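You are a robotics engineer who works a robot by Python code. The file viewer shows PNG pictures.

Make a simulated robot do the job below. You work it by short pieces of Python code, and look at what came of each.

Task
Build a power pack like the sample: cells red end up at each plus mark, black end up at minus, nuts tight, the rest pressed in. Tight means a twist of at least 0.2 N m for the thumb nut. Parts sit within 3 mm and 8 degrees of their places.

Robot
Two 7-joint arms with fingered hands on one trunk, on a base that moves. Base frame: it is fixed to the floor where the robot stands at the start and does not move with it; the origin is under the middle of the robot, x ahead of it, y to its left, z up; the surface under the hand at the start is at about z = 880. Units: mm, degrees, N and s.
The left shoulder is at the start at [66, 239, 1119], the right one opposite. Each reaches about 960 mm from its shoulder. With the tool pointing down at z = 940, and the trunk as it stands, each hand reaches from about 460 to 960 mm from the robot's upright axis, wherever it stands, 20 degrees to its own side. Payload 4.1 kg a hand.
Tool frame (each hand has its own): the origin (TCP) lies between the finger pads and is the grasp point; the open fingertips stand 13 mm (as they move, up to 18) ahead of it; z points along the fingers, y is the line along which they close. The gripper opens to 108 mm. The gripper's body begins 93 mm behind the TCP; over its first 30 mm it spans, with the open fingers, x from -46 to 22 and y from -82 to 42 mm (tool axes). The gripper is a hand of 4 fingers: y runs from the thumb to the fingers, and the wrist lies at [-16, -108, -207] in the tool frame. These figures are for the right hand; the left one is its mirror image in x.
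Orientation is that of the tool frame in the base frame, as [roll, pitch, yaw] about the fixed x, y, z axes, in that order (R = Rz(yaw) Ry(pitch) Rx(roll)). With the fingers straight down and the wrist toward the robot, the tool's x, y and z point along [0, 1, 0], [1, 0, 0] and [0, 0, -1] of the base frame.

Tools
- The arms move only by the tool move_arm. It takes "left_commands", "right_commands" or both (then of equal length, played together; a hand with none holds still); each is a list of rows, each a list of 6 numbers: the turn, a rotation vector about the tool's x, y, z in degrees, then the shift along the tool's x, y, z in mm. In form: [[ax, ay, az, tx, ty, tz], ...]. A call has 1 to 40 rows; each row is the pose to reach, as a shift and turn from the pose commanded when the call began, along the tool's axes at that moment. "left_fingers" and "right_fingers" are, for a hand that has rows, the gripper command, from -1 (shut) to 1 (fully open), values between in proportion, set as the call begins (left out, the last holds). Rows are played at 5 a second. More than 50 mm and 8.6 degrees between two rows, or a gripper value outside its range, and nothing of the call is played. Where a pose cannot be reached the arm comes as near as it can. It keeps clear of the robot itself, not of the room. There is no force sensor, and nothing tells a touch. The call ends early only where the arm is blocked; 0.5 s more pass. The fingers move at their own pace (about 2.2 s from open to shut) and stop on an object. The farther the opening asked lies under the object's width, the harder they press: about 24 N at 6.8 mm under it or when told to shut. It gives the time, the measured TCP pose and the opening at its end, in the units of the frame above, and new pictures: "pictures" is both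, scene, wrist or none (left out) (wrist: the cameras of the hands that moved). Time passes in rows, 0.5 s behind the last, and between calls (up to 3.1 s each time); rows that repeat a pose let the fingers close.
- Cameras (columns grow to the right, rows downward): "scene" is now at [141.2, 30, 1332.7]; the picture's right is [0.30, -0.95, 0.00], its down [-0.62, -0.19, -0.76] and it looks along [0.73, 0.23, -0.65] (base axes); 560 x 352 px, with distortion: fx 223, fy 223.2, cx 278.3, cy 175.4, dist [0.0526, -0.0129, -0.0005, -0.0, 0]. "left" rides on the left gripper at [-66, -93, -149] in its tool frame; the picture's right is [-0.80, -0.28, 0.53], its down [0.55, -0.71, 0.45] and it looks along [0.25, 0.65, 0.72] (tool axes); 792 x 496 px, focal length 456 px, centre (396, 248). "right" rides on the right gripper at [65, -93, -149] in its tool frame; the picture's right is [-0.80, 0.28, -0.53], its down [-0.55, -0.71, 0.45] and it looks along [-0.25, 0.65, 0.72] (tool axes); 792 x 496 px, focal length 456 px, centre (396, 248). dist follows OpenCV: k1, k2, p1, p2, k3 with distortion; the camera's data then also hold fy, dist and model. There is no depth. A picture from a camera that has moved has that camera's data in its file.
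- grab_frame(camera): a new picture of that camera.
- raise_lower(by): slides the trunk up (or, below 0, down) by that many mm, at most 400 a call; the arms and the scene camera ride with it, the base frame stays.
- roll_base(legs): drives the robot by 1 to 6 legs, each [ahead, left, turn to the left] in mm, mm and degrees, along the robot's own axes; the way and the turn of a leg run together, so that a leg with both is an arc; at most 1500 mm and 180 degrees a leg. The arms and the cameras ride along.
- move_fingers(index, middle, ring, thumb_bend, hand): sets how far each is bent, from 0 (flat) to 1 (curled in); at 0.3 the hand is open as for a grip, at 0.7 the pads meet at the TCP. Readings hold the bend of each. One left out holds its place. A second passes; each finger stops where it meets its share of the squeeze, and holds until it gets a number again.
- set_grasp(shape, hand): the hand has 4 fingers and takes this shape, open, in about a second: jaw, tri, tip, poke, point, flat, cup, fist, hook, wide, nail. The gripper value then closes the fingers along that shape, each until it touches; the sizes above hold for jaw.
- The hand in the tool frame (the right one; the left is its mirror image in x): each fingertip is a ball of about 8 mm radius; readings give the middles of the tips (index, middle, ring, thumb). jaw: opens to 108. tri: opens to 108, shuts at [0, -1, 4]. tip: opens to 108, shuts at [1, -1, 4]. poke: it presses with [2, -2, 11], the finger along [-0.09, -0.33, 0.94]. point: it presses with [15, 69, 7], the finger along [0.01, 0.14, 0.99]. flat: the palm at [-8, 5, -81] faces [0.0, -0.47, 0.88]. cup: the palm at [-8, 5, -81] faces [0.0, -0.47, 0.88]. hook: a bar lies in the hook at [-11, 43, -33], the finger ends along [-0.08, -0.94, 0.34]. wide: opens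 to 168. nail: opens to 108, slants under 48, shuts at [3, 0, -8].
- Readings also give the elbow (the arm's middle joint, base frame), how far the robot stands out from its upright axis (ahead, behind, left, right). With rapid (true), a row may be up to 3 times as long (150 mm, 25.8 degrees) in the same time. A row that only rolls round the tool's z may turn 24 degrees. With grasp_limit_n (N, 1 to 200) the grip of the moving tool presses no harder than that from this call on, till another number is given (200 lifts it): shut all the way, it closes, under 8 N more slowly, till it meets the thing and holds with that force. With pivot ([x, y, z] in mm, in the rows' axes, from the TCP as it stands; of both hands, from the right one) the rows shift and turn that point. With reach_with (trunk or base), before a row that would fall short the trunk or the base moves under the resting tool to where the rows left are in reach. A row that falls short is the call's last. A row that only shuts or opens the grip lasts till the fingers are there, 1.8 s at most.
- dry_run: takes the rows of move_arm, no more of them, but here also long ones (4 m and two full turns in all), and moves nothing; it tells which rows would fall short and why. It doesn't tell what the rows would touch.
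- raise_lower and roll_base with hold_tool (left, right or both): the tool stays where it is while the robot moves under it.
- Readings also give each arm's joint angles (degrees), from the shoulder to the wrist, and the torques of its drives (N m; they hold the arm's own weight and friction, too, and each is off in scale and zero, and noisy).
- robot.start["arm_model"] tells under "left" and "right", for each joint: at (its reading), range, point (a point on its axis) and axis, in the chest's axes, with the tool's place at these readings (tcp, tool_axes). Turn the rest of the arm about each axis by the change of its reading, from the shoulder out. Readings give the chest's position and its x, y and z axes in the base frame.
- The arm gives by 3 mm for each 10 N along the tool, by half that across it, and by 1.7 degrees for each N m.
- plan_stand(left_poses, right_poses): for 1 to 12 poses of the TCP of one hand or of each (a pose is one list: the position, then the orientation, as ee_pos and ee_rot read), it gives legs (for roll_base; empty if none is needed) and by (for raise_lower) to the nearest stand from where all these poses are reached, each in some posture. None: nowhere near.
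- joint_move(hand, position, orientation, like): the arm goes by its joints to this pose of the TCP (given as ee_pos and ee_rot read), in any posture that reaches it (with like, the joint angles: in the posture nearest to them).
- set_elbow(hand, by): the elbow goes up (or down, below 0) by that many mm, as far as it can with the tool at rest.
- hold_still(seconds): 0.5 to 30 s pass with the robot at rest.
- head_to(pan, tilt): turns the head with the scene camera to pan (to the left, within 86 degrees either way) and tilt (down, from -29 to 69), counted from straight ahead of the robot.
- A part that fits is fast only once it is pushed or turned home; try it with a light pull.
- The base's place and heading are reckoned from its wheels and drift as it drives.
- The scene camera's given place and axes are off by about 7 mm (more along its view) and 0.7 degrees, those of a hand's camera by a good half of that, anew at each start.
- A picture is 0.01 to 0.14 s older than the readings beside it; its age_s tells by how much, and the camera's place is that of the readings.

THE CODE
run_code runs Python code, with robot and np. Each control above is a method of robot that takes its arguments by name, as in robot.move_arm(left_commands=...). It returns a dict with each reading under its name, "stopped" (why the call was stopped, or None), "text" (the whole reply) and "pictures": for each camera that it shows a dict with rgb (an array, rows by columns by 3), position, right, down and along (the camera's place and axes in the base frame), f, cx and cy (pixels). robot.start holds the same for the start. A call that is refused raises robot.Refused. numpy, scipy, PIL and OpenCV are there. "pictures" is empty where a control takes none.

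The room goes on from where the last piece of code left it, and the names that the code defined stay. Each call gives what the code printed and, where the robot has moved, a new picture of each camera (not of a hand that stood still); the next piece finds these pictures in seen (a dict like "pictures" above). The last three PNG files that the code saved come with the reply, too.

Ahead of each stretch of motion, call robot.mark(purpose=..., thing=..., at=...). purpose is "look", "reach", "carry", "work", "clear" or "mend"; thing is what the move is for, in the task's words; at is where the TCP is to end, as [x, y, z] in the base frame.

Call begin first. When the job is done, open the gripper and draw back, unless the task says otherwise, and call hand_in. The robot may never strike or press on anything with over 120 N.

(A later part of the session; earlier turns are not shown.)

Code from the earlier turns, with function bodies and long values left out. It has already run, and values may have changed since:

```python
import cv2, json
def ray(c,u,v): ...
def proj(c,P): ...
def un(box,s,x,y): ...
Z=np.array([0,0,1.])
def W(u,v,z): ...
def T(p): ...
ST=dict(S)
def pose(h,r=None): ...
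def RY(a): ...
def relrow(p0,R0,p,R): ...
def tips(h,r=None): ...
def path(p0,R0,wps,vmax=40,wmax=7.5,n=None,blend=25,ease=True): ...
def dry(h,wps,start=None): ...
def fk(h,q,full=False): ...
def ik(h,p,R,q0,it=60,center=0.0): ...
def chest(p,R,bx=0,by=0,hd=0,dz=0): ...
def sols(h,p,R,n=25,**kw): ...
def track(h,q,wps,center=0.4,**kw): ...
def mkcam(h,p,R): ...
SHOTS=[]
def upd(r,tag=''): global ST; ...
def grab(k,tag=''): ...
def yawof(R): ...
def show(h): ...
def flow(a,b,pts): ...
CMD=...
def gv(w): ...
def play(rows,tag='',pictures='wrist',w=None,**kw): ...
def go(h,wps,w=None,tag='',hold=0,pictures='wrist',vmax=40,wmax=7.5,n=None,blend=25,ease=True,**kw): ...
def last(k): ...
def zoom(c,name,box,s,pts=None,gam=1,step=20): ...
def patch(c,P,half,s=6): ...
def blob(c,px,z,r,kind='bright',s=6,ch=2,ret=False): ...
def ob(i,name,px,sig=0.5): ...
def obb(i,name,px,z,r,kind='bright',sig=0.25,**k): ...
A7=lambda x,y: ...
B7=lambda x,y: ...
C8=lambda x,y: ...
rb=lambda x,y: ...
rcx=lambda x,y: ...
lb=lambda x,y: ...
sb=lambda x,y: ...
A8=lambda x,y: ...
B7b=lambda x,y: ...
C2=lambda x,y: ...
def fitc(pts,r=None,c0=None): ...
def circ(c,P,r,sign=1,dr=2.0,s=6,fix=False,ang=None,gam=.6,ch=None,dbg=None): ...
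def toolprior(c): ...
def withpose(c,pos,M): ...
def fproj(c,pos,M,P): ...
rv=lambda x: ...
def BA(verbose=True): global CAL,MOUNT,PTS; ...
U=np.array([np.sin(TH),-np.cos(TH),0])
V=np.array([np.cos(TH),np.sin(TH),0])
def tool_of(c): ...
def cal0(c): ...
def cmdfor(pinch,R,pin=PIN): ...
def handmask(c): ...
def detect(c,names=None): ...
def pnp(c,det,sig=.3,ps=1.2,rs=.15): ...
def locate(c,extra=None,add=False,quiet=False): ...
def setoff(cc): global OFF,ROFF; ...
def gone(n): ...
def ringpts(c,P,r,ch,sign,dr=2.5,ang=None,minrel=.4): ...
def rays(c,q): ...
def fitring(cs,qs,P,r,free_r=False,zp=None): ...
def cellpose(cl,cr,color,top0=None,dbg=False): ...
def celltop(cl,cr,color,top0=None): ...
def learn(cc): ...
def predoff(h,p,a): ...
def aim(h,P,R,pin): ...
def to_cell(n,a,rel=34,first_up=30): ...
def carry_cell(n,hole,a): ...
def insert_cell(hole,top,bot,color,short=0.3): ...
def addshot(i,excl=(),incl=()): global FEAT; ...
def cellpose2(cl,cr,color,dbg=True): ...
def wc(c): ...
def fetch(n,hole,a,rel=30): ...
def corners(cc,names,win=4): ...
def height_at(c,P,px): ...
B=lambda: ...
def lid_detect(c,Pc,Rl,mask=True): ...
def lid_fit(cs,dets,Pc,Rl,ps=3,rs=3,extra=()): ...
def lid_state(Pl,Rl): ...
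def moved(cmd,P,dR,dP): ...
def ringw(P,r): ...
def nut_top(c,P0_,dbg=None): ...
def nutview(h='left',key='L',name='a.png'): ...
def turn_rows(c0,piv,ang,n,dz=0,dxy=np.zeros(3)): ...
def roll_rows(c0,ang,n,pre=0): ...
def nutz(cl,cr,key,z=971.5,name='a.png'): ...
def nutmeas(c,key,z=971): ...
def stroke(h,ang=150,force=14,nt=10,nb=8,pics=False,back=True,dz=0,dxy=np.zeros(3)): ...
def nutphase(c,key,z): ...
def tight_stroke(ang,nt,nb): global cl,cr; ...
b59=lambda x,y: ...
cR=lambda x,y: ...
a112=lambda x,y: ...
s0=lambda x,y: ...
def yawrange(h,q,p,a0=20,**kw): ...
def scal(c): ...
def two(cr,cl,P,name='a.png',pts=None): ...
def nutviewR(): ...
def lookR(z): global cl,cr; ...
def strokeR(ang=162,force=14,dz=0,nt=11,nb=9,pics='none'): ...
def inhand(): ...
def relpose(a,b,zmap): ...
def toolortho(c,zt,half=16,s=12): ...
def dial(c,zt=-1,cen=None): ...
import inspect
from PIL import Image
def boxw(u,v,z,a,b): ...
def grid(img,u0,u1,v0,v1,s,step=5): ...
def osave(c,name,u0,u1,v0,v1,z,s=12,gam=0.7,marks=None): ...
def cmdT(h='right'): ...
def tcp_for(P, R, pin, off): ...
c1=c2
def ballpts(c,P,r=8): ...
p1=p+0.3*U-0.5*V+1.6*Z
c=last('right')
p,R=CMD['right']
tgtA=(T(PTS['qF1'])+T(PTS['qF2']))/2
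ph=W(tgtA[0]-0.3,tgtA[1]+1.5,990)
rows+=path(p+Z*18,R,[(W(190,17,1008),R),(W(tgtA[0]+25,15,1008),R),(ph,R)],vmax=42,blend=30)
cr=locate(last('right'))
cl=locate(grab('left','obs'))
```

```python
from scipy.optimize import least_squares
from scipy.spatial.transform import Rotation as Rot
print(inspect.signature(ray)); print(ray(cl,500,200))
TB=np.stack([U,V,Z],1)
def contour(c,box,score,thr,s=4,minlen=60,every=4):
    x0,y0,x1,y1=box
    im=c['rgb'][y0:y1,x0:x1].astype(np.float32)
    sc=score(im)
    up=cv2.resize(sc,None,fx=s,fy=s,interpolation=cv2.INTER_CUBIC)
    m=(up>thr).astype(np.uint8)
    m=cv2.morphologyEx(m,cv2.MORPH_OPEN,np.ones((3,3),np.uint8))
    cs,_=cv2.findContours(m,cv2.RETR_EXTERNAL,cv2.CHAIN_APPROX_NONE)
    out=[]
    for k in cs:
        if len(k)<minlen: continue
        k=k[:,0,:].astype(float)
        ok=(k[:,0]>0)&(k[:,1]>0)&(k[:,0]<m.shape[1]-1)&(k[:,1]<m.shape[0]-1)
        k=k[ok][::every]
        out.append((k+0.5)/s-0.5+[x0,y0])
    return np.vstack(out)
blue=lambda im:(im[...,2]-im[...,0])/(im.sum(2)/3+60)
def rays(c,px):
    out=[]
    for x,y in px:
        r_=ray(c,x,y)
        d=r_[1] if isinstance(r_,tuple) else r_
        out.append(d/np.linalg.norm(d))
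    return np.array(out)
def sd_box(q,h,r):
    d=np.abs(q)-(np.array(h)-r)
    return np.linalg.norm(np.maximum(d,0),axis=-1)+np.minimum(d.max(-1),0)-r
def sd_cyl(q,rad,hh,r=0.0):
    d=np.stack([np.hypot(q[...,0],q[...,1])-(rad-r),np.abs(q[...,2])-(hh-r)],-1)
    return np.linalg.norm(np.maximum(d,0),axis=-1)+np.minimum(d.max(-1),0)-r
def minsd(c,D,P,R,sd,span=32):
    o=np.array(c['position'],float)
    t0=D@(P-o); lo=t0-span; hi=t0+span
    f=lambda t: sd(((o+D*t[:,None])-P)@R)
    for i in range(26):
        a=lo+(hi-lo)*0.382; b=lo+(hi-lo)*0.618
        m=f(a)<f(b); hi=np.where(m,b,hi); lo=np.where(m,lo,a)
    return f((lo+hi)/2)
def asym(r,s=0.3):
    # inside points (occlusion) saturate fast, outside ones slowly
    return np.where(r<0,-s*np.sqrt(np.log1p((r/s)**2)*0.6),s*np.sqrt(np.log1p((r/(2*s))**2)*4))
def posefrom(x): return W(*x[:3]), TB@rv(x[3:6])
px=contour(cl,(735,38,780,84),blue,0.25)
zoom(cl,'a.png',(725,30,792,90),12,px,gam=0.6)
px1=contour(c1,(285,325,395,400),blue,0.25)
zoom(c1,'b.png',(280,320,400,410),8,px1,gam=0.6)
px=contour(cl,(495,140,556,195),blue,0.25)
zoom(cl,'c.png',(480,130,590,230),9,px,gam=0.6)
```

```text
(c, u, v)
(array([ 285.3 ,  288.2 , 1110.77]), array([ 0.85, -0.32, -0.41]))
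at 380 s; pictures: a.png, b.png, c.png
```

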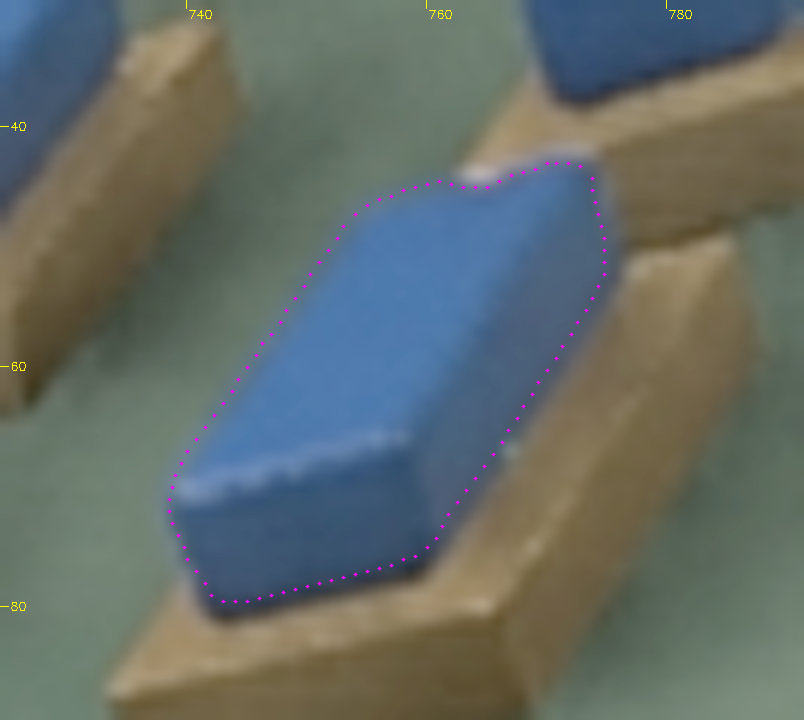

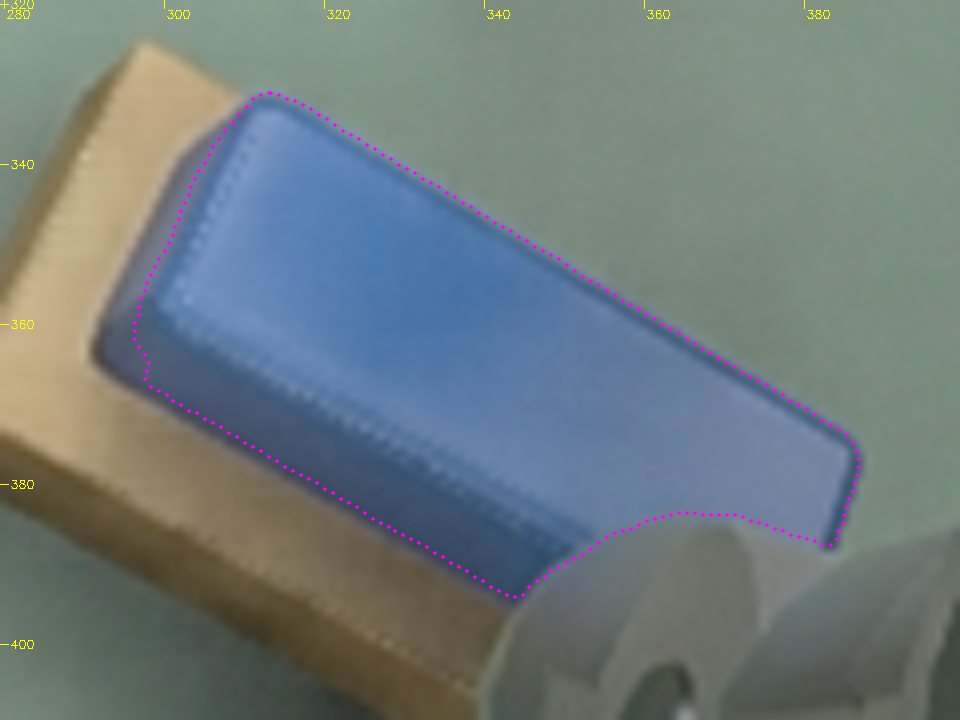

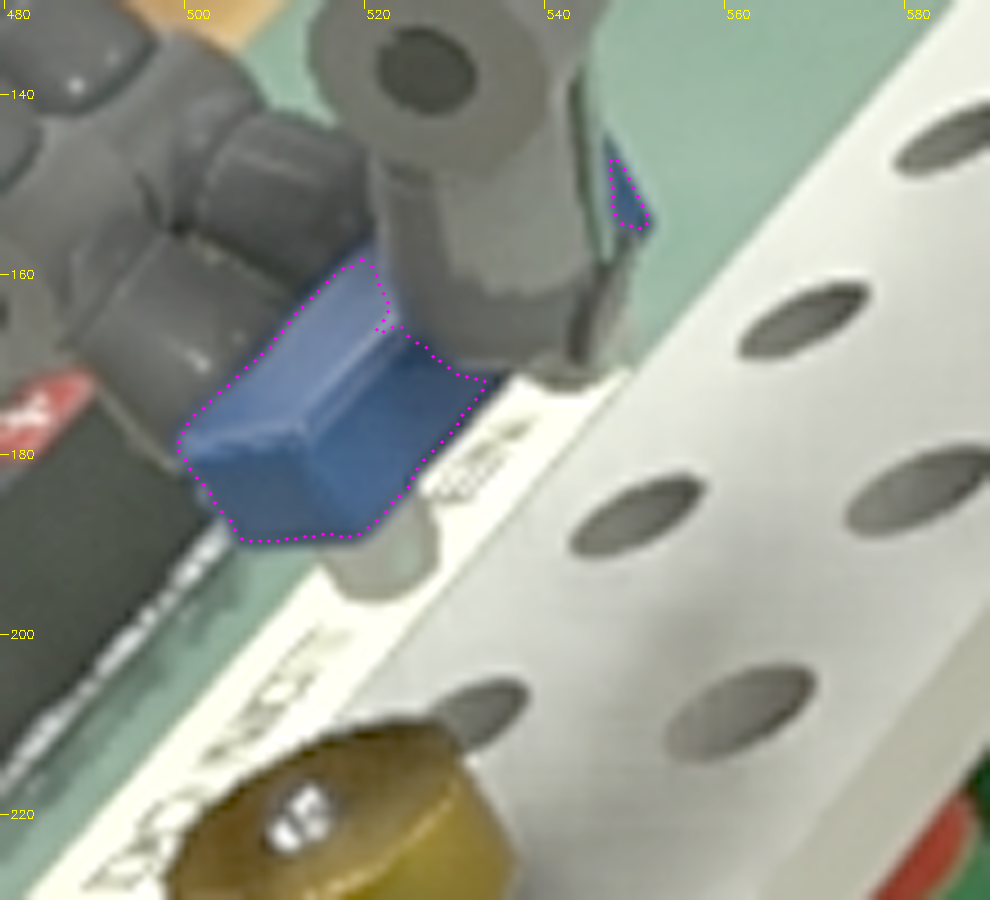

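```python
from scipy import ndimage as ndi
def edges(c,box,score,thr,s=4,minlen=30,every=4,rng=(-1.5,2.0)):
    x0,y0,x1,y1=box
    full=c['rgb'].astype(np.float32)
    im=full[y0:y1,x0:x1]
    up=cv2.resize(score(im),None,fx=s,fy=s,interpolation=cv2.INTER_CUBIC)
    m=(up>thr).astype(np.uint8); m=cv2.morphologyEx(m,cv2.MORPH_OPEN,np.ones((3,3),np.uint8))
    m=ndi.binary_fill_holes(m).astype(np.uint8)
    sm=ndi.gaussian_filter(m.astype(float),s*1.0); gy,gx=np.gradient(sm)
    cs,_=cv2.findContours(m,cv2.RETR_EXTERNAL,cv2.CHAIN_APPROX_NONE)
    out=[]; ts=np.arange(rng[0]-0.5,rng[1]+0.51,0.1)
    pad=6; X0=max(x0-pad,0); Y0=max(y0-pad,0); sub=full[Y0:y1+pad,X0:x1+pad]
    for k in cs:
        if len(k)<minlen: continue
        k=k[:,0,:]
        ok=(k[:,0]>0)&(k[:,1]>0)&(k[:,0]<m.shape[1]-1)&(k[:,1]<m.shape[0]-1)
        k=k[ok][::every]
        n=-np.c_[gx[k[:,1],k[:,0]],gy[k[:,1],k[:,0]]]; n/=np.linalg.norm(n,axis=1)[:,None]+1e-9
        p=(k+0.5)/s-0.5+[x0,y0]; tg=np.c_[-n[:,1],n[:,0]]
        prof=0
        for o in (-0.8,0,0.8):
            Q=p[:,None,:]+n[:,None,:]*ts[None,:,None]+tg[:,None,:]*o
            prof=prof+np.stack([ndi.map_coordinates(sub[...,ch],[Q[...,1]-Y0,Q[...,0]-X0],order=3,mode='nearest') for ch in range(3)],-1)
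        g=np.linalg.norm(prof[:,10:]-prof[:,:-10],axis=-1); tt=ts[5:-5]
        i=g.argmax(1); good=(i>0)&(i<len(tt)-1)
        out.append((p+n*tt[i][:,None])[good])
    return np.vstack(out)
def fitsd(obs,x0,sdf,dims0,freed=False,prior=None,s=0.25):
    data=[(c,rays(c,px)) for c,px in obs]
    x0=np.array(x0,float); dims0=np.array(dims0,float)
    sg=np.array(prior if prior is not None else [5,5,5,10,10,10],float)
    def raw(x):
        P,R=posefrom(x); dm=x[6:] if freed else dims0
        return np.concatenate([minsd(c,D,P,R,lambda q:sdf(q,dm)) for c,D in data])
    x=np.r_[x0,dims0] if freed else x0.copy()
    for ss in (1.0,0.5,s):
        f=lambda x: np.r_[asym(raw(x),ss)/0.3,(x[:6]-x0)/sg,((x[6:]-dims0)/np.r_[[2.0]*(len(dims0)-1),0.4] if freed else [])]
        sol=least_squares(f,x,diff_step=None,x_scale=1.0,jac='2-point',method='trf',max_nfev=30,ftol=1e-5) if False else least_squares(lambda y:f(y),x,jac=lambda y:np.stack([(f(y+e*0.02)-f(y-e*0.02))/0.04 for e in np.eye(len(y))],1),max_nfev=25,ftol=1e-4)
        x=sol.x
    r=raw(x); sd=np.sqrt(np.diag(np.linalg.inv(sol.jac.T@sol.jac)))
    print('fit',np.round(x,2),'sd',np.round(sd,2),'inl',int((np.abs(r)<0.4).sum()),'/',len(r))
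    return x,r
sdlink=lambda q,d: sd_box(q,d[:3]/2,d[3])
# k1 at rest, seen by the right camera from above and by the left one from the side
clA=[s_ for s_ in SHOTS if s_.get('cam',s_.get('k'))=='left'] if False else None
pxa=edges(c1,(285,325,395,400),blue,0.10)
zoom(c1,'a.png',(280,320,400,410),8,pxa,gam=0.6)
pl=edges(cl,(495,140,556,195),blue,0.12); pr=edges(cr,(318,298,412,366),blue,0.10)
zoom(cl,'b.png',(480,130,590,230),9,pl,gam=0.6)
zoom(cr,'c.png',(290,280,430,400),7,pr,gam=0.6)
x,r=fitsd([(c1,pxa)],[199.9,15.2,909.5,0,0,0],sdlink,[41,14,12,1.5],freed=True,prior=[3,3,0.3,0.1,0.1,2])
x,r=fitsd([(cl,pl),(cr,pr)],[-40,12,983,0,0,0],sdlink,x[6:],freed=True)
```

```text
fit [200.17  15.11 909.51   0.     0.     0.1   41.32  14.31  12.07   1.52] sd [0.13 0.14 0.3  0.1  0.1  0.2  0.29 0.37 0.58 0.35] inl 173 / 203
fit [-39.69  11.68 981.8   -0.37  -0.5   -2.73  40.58  13.99  10.52  -0.1 ] sd [0.23 0.17 0.16 1.52 0.58 0.68 0.37 0.26 0.32 0.24] inl 173 / 274
at 380 s; pictures: a.png, b.png, c.png
```

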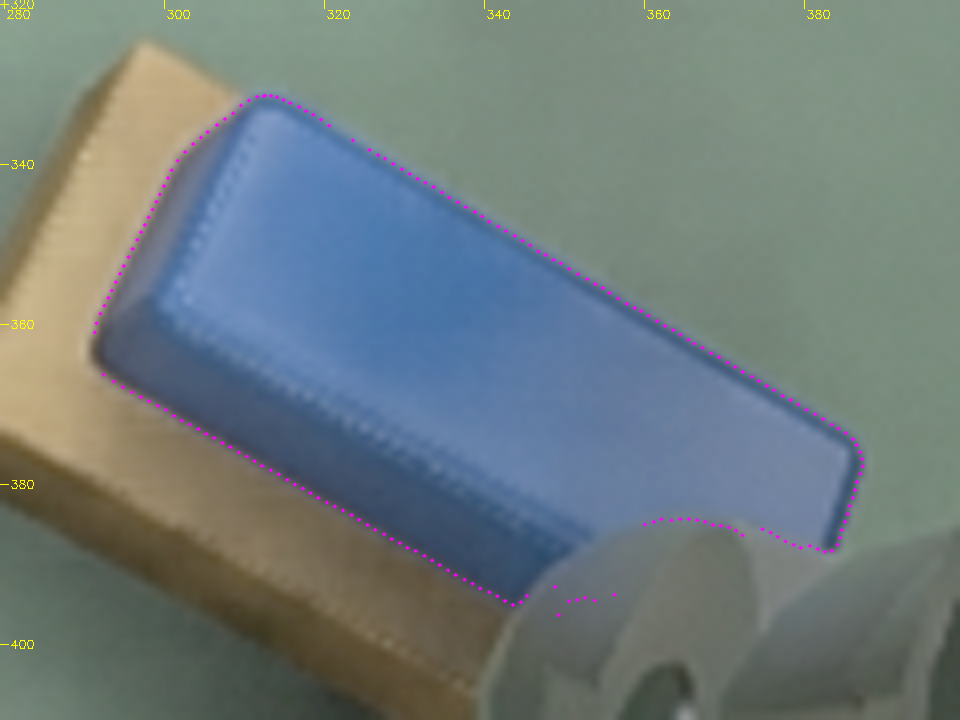

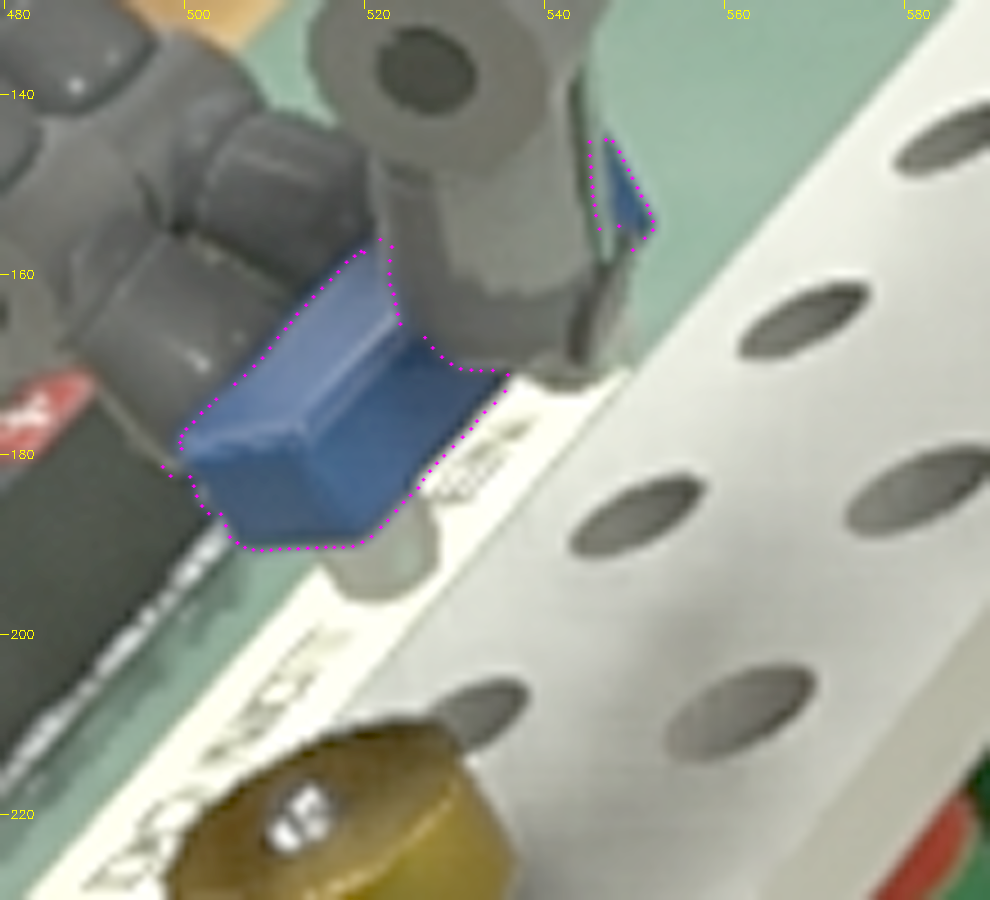

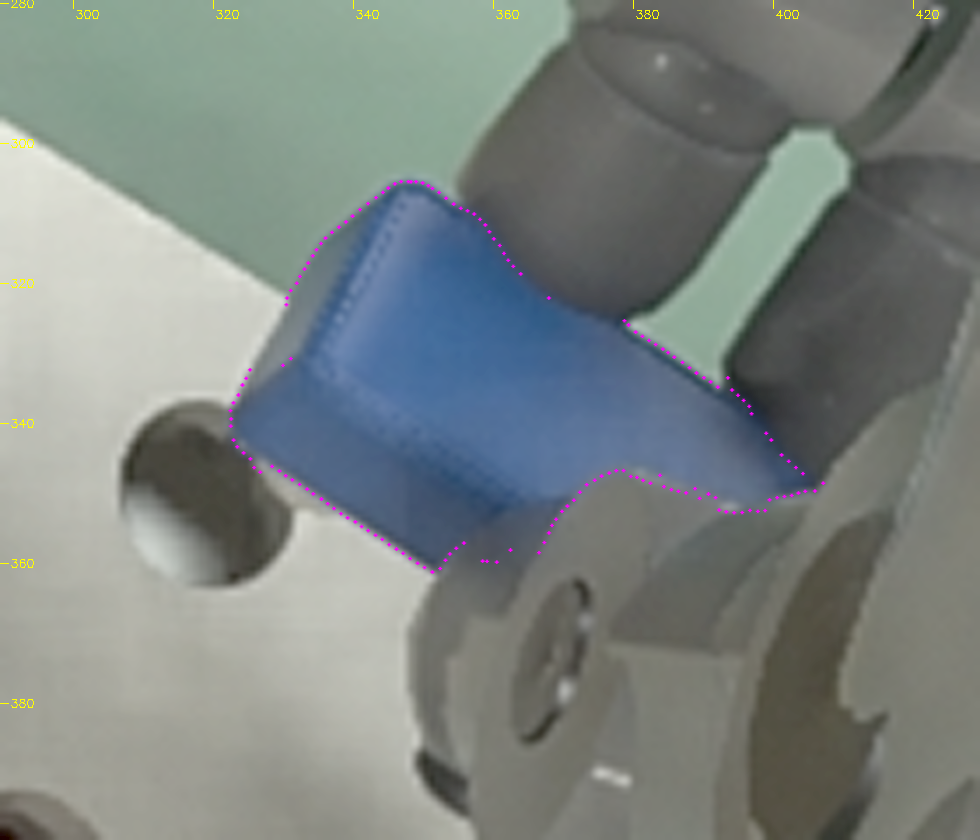

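```python
LD=[41.2,14.1,12,1.4]
x,r=fitsd([(cl,pl),(cr,pr)],[-40,12,983,0,0,0],sdlink,LD)
def wire(x,d=LD,pins=(4.5,9)):
    P,R=posefrom(x); h=np.array(d[:3])/2-0.4; pts=[]
    for ax in range(3):
        o=[i for i in range(3) if i!=ax]
        for s1 in (-1,1):
            for s2 in (-1,1):
                for t in np.linspace(-1,1,int(h[ax]/1.2)):
                    q=np.zeros(3); q[ax]=t*h[ax]; q[o[0]]=s1*h[o[0]]; q[o[1]]=s2*h[o[1]]; pts.append(q)
    if pins:
        for ux in (-13.5,13.5):
            for a in np.linspace(0,2*np.pi,20,endpoint=False):
                pts.append([ux+pins[0]*np.cos(a),pins[0]*np.sin(a),-6-pins[1]])
    return P+np.array(pts)@R.T
zoom(cl,'a.png',(480,130,590,230),9,proj(cl,wire(x)),gam=0.6)
zoom(cr,'b.png',(290,280,430,400),7,proj(cr,wire(x)),gam=0.6)
tp,tR=tool_of(cr)[:2]; P,R=posefrom(x); print('in tool',(P-tp)@tR)
```

```text
fit [-39.58  11.63 981.83  -3.47  -0.73  -3.29] sd [0.08 0.09 0.1  0.84 0.38 0.35] inl 165 / 274
in tool [-0.66 -0.79  8.41]
at 380 s; pictures: a.png, b.png
```

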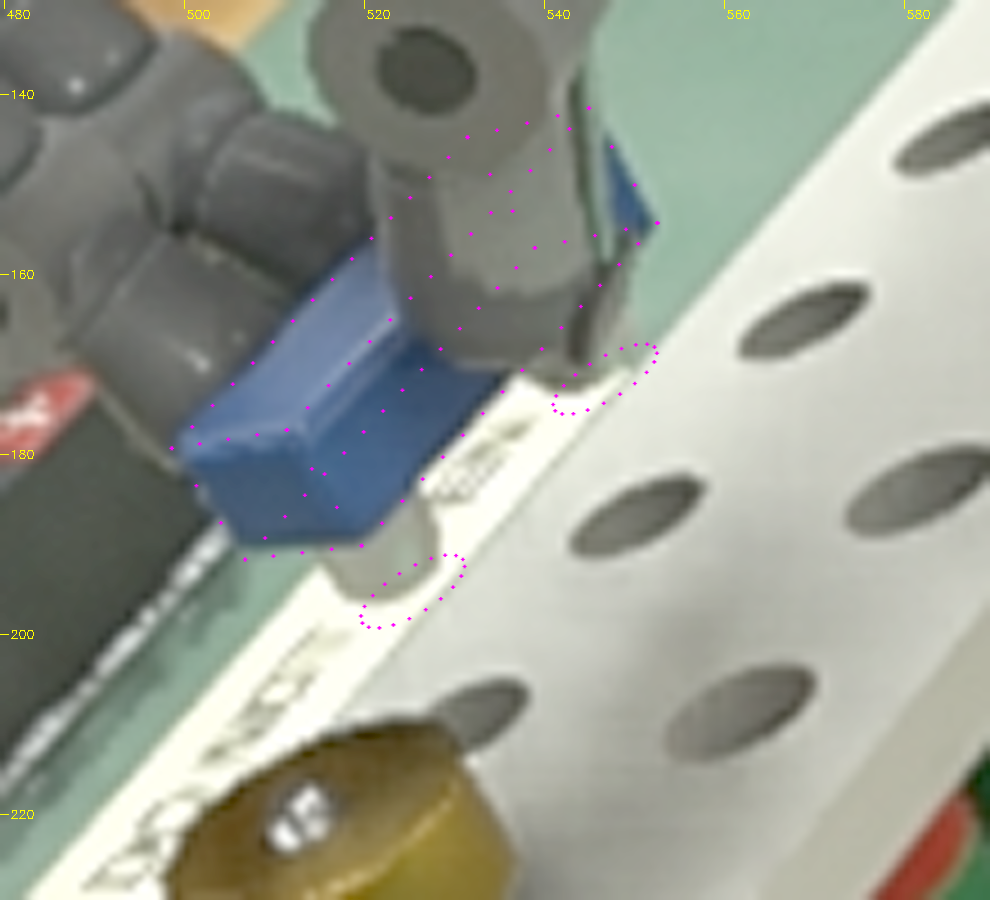

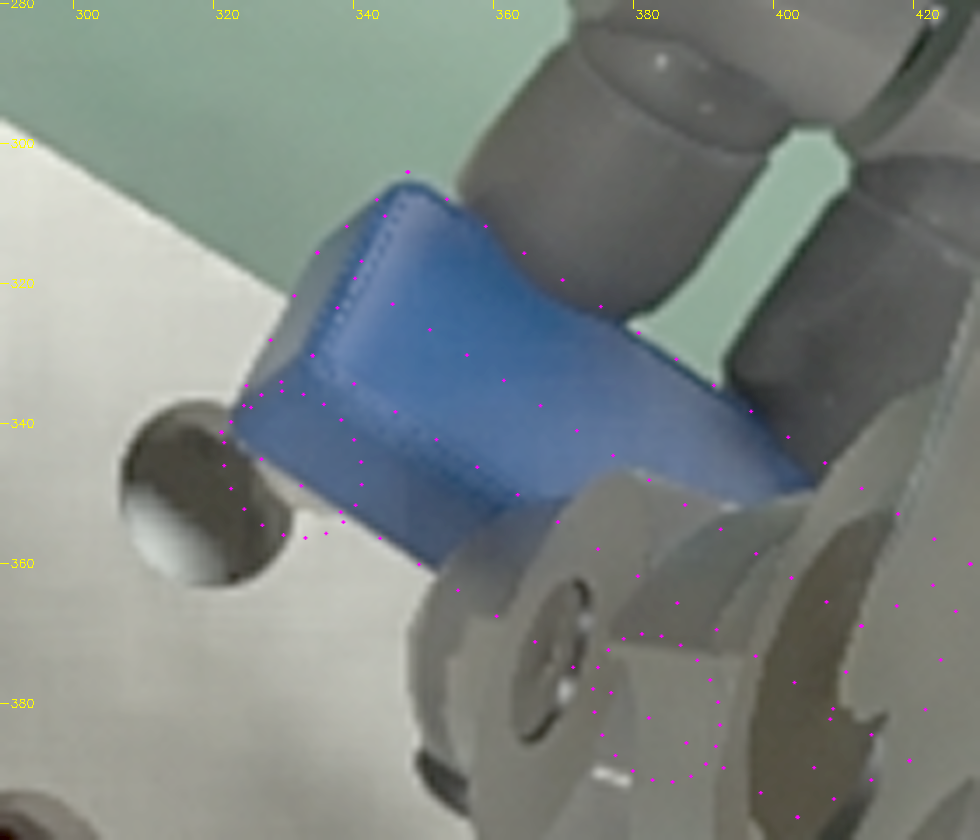

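```python
def fitparts(obs,x0,dims0,dsg,prior=(5,5,5,10,10,10),s=0.25,quiet=False):
    # obs: (cam, pixels, sdf(q,dims), weight)
    data=[(c,rays(c,px),sf,w) for c,px,sf,w in obs]
    x0=np.array(x0,float); dims0=np.array(dims0,float); dsg=np.array(dsg,float); fr=dsg>0; sg=np.array(prior,float)
    wv=np.concatenate([np.full(len(D),w) for c,D,sf,w in data])
    def dm(x):
        d=dims0.copy(); d[fr]=x[6:]; return d
    def raw(x):
        P,R=posefrom(x); d=dm(x)
        return np.concatenate([minsd(c,D,P,R,lambda q:sf(q,d)) for c,D,sf,w in data])
    x=np.r_[x0,dims0[fr]]
    for ss in (1.0,0.5,s):
        f=lambda x: np.r_[wv*asym(raw(x),ss)/0.3,(x[:6]-x0)/sg,(x[6:]-dims0[fr])/dsg[fr]]
        sol=least_squares(f,x,jac=lambda y:np.stack([(f(y+e*0.02)-f(y-e*0.02))/0.04 for e in np.eye(len(y))],1),max_nfev=25,ftol=1e-4); x=sol.x
    r=raw(x); sd=np.sqrt(np.diag(np.linalg.inv(sol.jac.T@sol.jac)))
    if not quiet: print('fit',np.round(x[:6],2),'dims',np.round(dm(x),2),'sd',np.round(sd,2),'inl',int((np.abs(r)<0.4).sum()),'/',len(r))
    return x[:6],dm(x),r
sbody=lambda q,d: sd_box(q,d[:3]/2,d[3])
def spin(ux): return lambda q,d: sd_cyl(q-np.array([ux,0,-d[2]/2-d[5]+6]),d[4],6,d[6])
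bl=(480,130,590,230); br=(290,280,430,400)
p1=np.array([un(bl,9,*a) for a in [(322,556),(333,580),(350,596),(375,602),(405,594),(430,572),(440,545),(432,515),(421,496)]])
p1r=np.array([un(br,7,*a) for a in [(268,480),(290,503),(320,514)]])
p2=np.array([un(bl,9,*a) for a in [(527,378),(548,388),(570,391),(597,384)]])
x,dd,r=fitparts([(cl,pl,sbody,1),(cr,pr,sbody,1),(cl,p1,spin(-13.5),2),(cr,p1r,spin(-13.5),2),(cl,p2,spin(13.5),2)],[-39.6,11.6,982,0,0,-3],[41.2,14.1,12,1.4,4.8,7.5,1.5],[0.3,0.3,0.4,0.3,1,2,1])
print(np.round(r[-16:],2))
LDD=dd
P,R=posefrom(x)
for ux in (-13.5,13.5): print(T(P+R@np.array([ux,0,-dd[2]/2-dd[5]])))
zoom(cl,'a.png',bl,9,proj(cl,wire(x,dd,(dd[4],dd[5]-0.5))),gam=0.6)
```

```text
fit [-39.35  11.82 981.68  -1.59  -0.1   -2.31] dims [41.46 14.27 11.53  1.13  4.44  8.33  2.93] sd [0.11 0.1  0.1  0.6  0.28 0.33 0.19 0.18 0.18 0.22 0.08 0.27 0.54] inl 184 / 290
[-0.22  0.01 -0.06 -0.    0.07 -0.06 -0.13  0.02  0.04 -0.12  0.    0.06  0.11 -0.2  -0.08  0.11]
[-52.82  11.97 967.57]
[-25.84  10.88 967.63]
at 380 s; pictures: a.png
```

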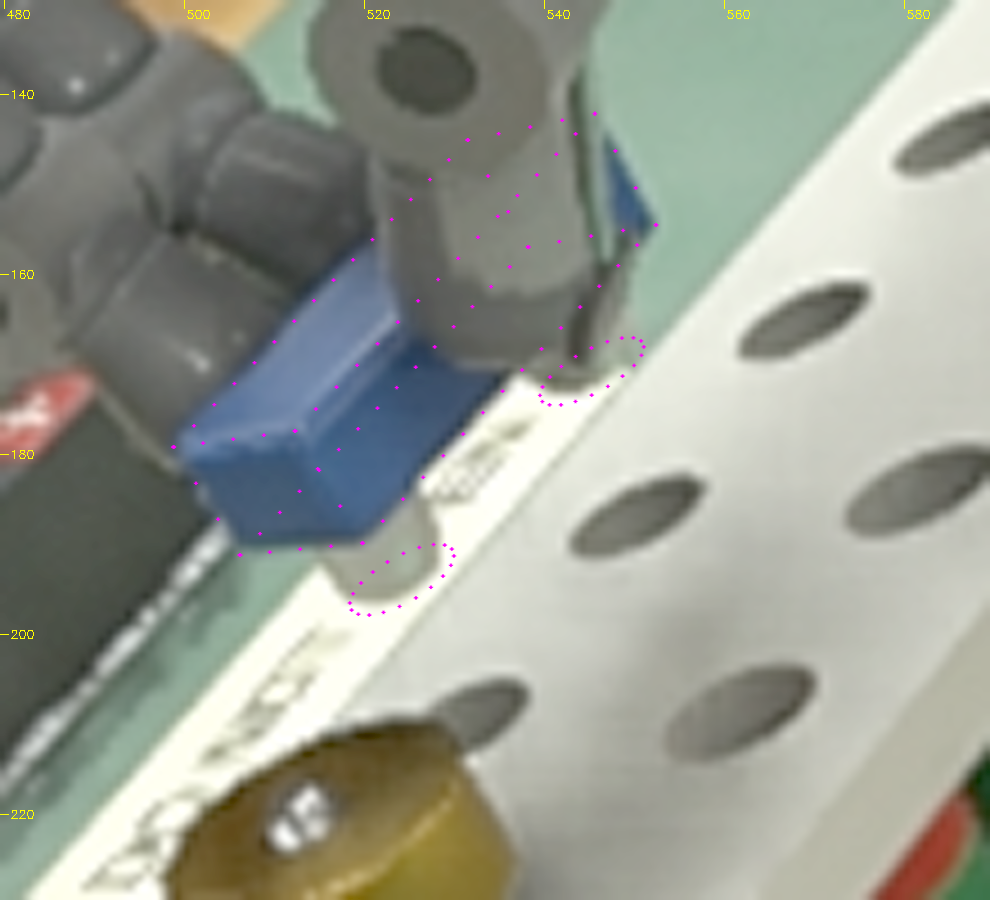

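```python
def correct(cmd,x,tgt,rot_t=(0,0,0),k=1.0):
    # new command that takes a held part from pose x (table) to centre tgt with rotation rot_t
    P,R=posefrom(x); Pt,Rt=posefrom(np.r_[tgt,rot_t])
    dR=Rot.from_rotvec(Rot.from_matrix(Rt@R.T).as_rotvec()*k).as_matrix()
    p,Rc=cmd
    return Pt+dR@(p-P), dR@Rc
pe,Re=correct(CMD['right'],x,[tgtA[0],tgtA[1],959.8])
print(T(pe),yawof(Re))
rows=[(pe+Z*d,Re) for d in (16,11,7.5,4.5,2,0,0)]
r=play({'right':rows},'A in')
cr=locate(last('right')); cl=locate(grab('left','obs'),quiet=True)
def lookA(u,v,name='a.png',z=962,s=9):
    pc=proj(cl,[W(u,v,z)])[0].astype(int); b=(pc[0]-50,pc[1]-50,pc[0]+50,pc[1]+40)
    zoom(cl,name,b,s,proj(cl,wire([u,v,959.9,0,0,0],LDD,None)),gam=0.6); return b
lookA(*tgtA[:2])
zoom(cr,'b.png',(290,280,430,400),7,proj(cr,wire([tgtA[0],tgtA[1],959.9,0,0,0],LDD,None)),gam=0.6)
print(ST['right_joint torques'])
```

```text
[-41.09  16.21 968.2 ] 2.4052349926750347
right n=7 t=381.7 cmd [-41.09  16.21 968.2 ] yaw 2.4 err [ 0.07 -0.39  0.8 ] [ 0.31 -0.05 -0.09] w=10.8 tips [9.1, 13.1, 3.4] [0.9, -12.5, 3.6] q [105, 11, -104, 102, -129, 62, -68]
["right joints allow a turn about the tool's z of: [290.0, -130.0]"]
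loc right#171 n=5/5 rms 0.31 tool [-40.69  14.73 968.14] yaw 2.61 sd [0.14 0.1  0.27] tool-cmd [ 0.4  -1.47 -0.06] [ 0.19 -0.08  0.2 ] ['pN1', 'sp1', 'qF5', 'qN1', 'qN3'] []
[20.12, 9.31, 7.88, -1.05, -0.38, 0.31, 0.23]
at 382 s; pictures: scene, right, a.png, b.png
```

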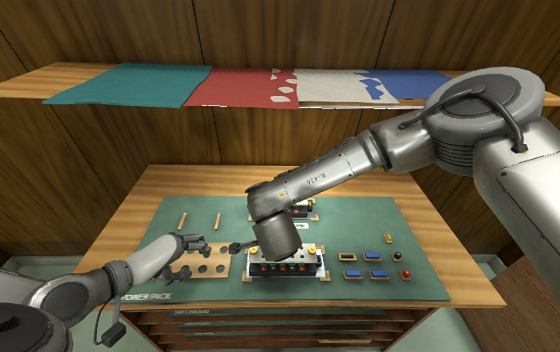

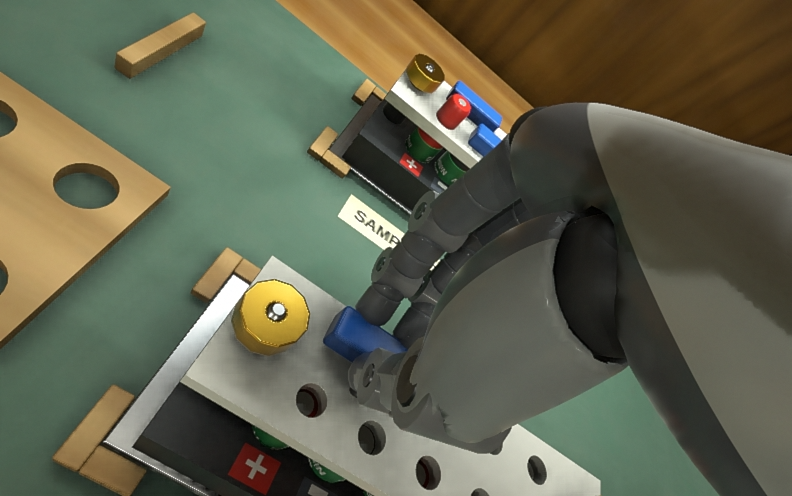

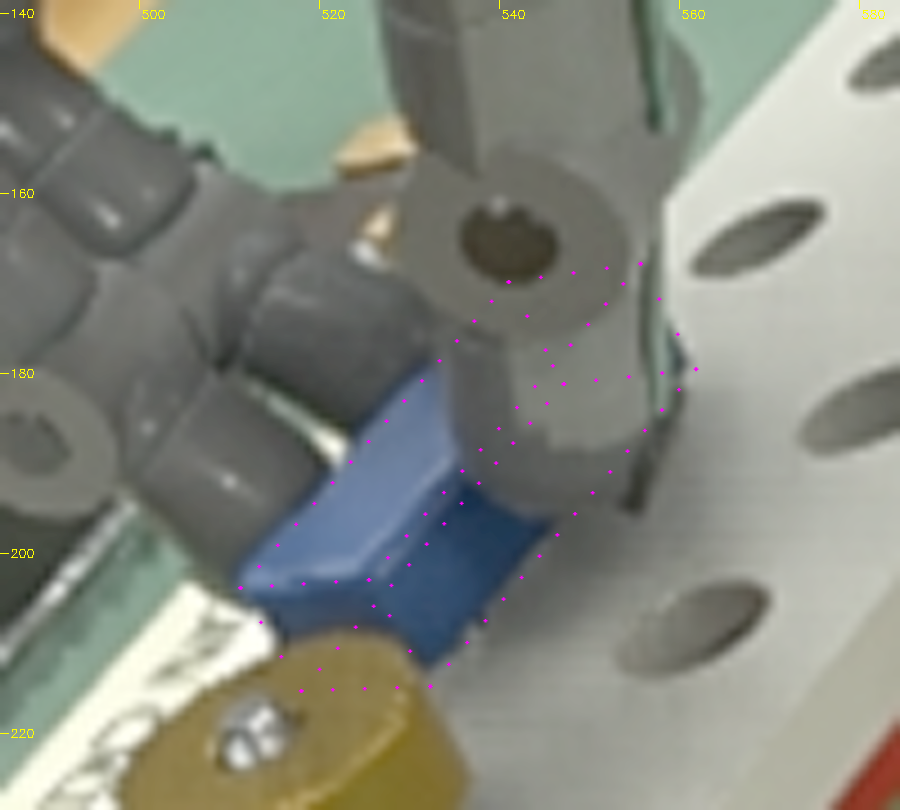

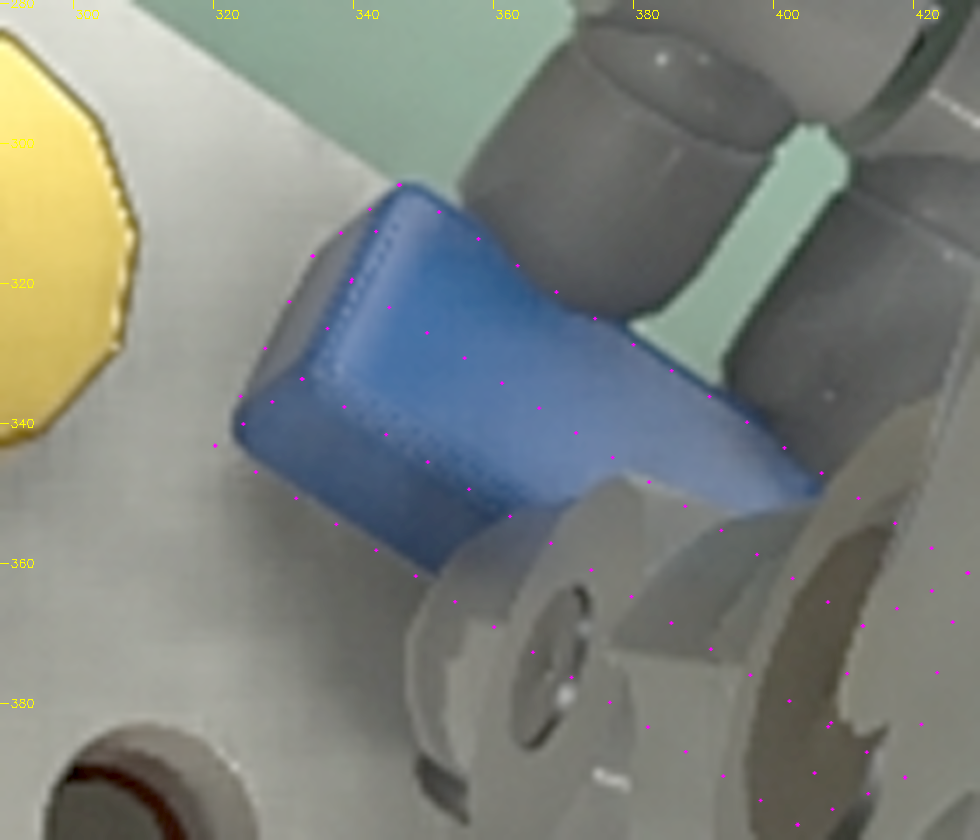

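```python
robot.mark(purpose='work',thing='blue link',at=[float(a) for a in pe])
pe,Re=CMD['right']
pe=pe-0.4*V
r=play({'right':[(pe-Z*d,Re) for d in (2,4,5.5,5.5)]},'A press')
cr=locate(last('right')); cl=locate(grab('left','obs'),quiet=True)
lookA(*tgtA[:2])
zoom(cr,'b.png',(290,280,430,400),7,proj(cr,wire([tgtA[0],tgtA[1],959.9,0,0,0],LDD,None)),gam=0.6)
print(ST['right_joint torques'])
```

```text
right n=4 t=383.0 cmd [-41.09  15.81 962.7 ] yaw 2.4 err [0.76 2.42 4.5 ] [ 0.41 -0.15  0.01] w=11.1 tips [8.6, 12.1, 4.0] [0.9, -12.5, 3.6] q [105, 10, -105, 102, -129, 62, -68]
["right joints allow a turn about the tool's z of: [290.0, -130.0]"]
loc right#173 n=5/5 rms 0.31 tool [-40.74  14.79 967.05] yaw 2.62 sd [0.14 0.11 0.26] tool-cmd [ 0.35 -1.01  4.35] [ 0.46 -0.07  0.21] ['pN1', 'sp1', 'qF5', 'qN1', 'qN3'] []
[16.09, 6.86, 4.49, 0.13, 0.69, -0.05, 0.06]
at 383 s; pictures: scene, a.png, b.png
```

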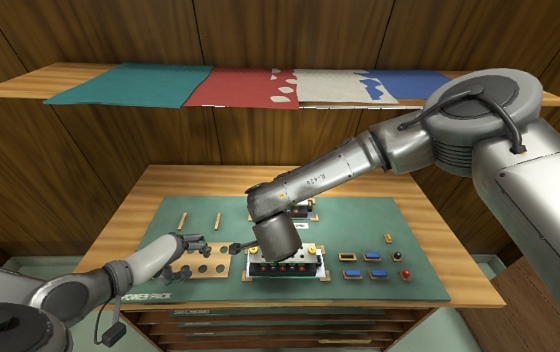

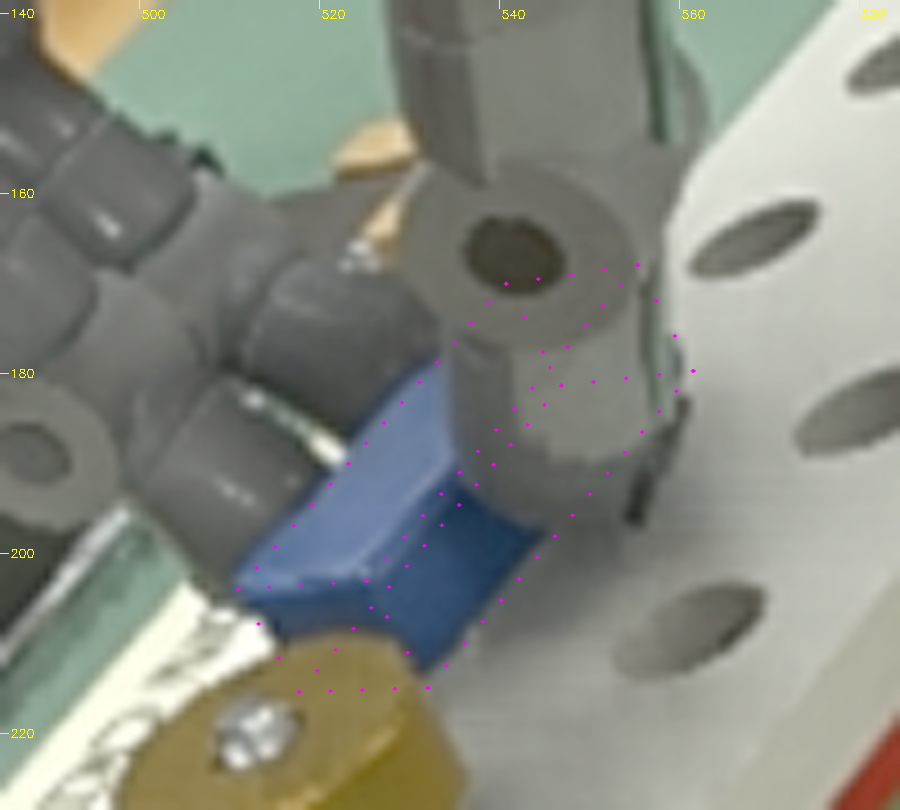

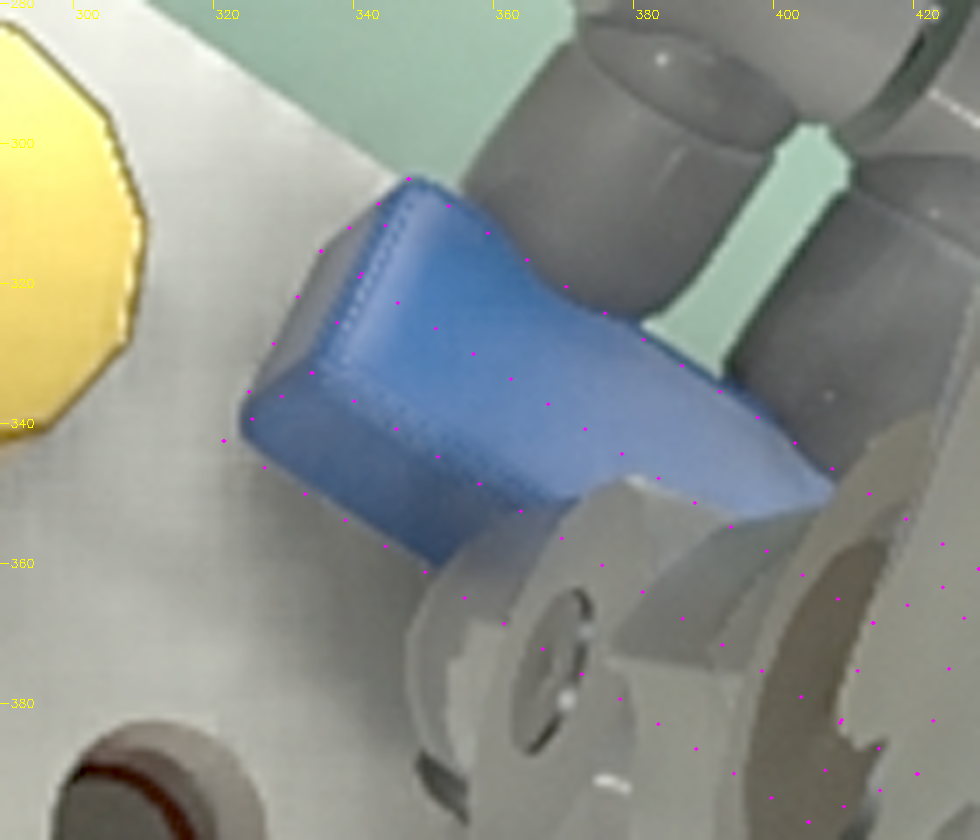

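```python
r=play({'right':[(pe+Z*d,Re) for d in (-1.5,1.2,2.0)]},'A pull')
cr=locate(last('right')); cl=locate(grab('left','obs'),quiet=True)
lookA(*tgtA[:2])
zoom(cr,'b.png',(290,280,430,400),7,proj(cr,wire([tgtA[0],tgtA[1],959.9,0,0,0],LDD,None)),gam=0.6)
print(ST['right_joint torques'])
```

```text
right n=3 t=384.1 cmd [-41.09  15.81 970.2 ] yaw 2.4 err [ 0.01  0.45 -1.6 ] [ 0.11 -0.06 -0.09] w=11.1 tips [10.2, 12.2, 3.5] [0.9, -12.5, 3.6] q [105, 10, -104, 102, -129, 62, -68]
["right joints allow a turn about the tool's z of: [290.0, -130.0]"]
loc right#175 n=5/5 rms 0.32 tool [-40.48  14.85 968.5 ] yaw 2.49 sd [0.14 0.11 0.26] tool-cmd [ 0.61 -0.96 -1.7 ] [ 0.18 -0.08  0.08] ['pN1', 'sp1', 'qF5', 'qN1', 'qN3'] []
[21.68, 8.76, 10.64, -1.1, -0.16, 0.08, 0.18]
at 384 s; pictures: scene, a.png, b.png
```

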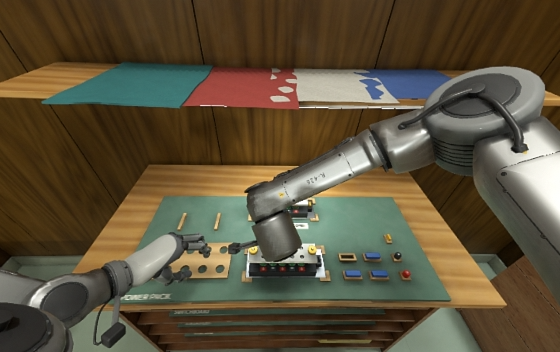

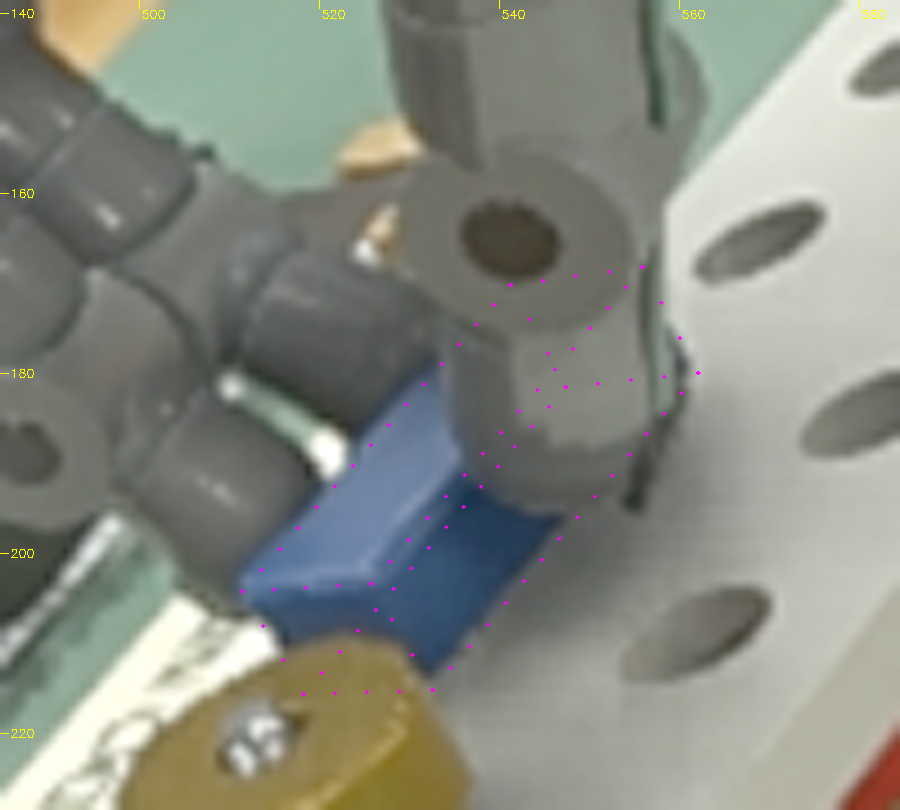

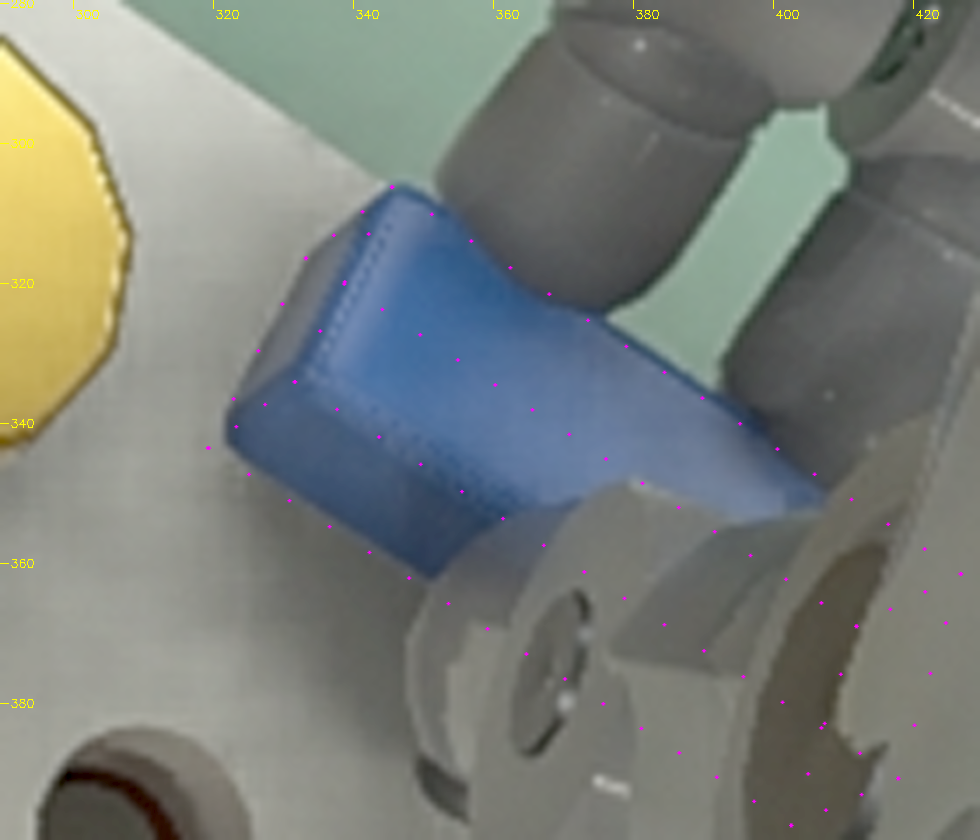

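```python
tp,tR=tool_of(cr)[:2]
tb=[tp+tR@np.array(t) for t in ST['right_fingertips']]
print([np.round(T(t),1) for t in tb])
def onu(c,x,y,u):
    o,d=ray(c,x,y); t=(u-T(o)[0])/(d@U); return o+t*d
zoom(cl,'a.png',(430,60,600,240),6,proj(cl,np.vstack([ballpts(cl,t) for t in tb])),gam=0.5)
zoom(cr,'b.png',(320,170,520,450),4,proj(cr,np.vstack([ballpts(cr,t) for t in tb])),gam=0.5)
print(ST['right_bend'])
```

```text
[array([-51.2,  26.7, 965.4]), array([-31.1,  27.9, 964.8]), array([ -14. ,    9.7, 1038.8]), array([-40.8,   2.4, 964.5])]
[0.67, 0.67, 1.0, 0.65]
at 384 s; pictures: a.png, b.png
```

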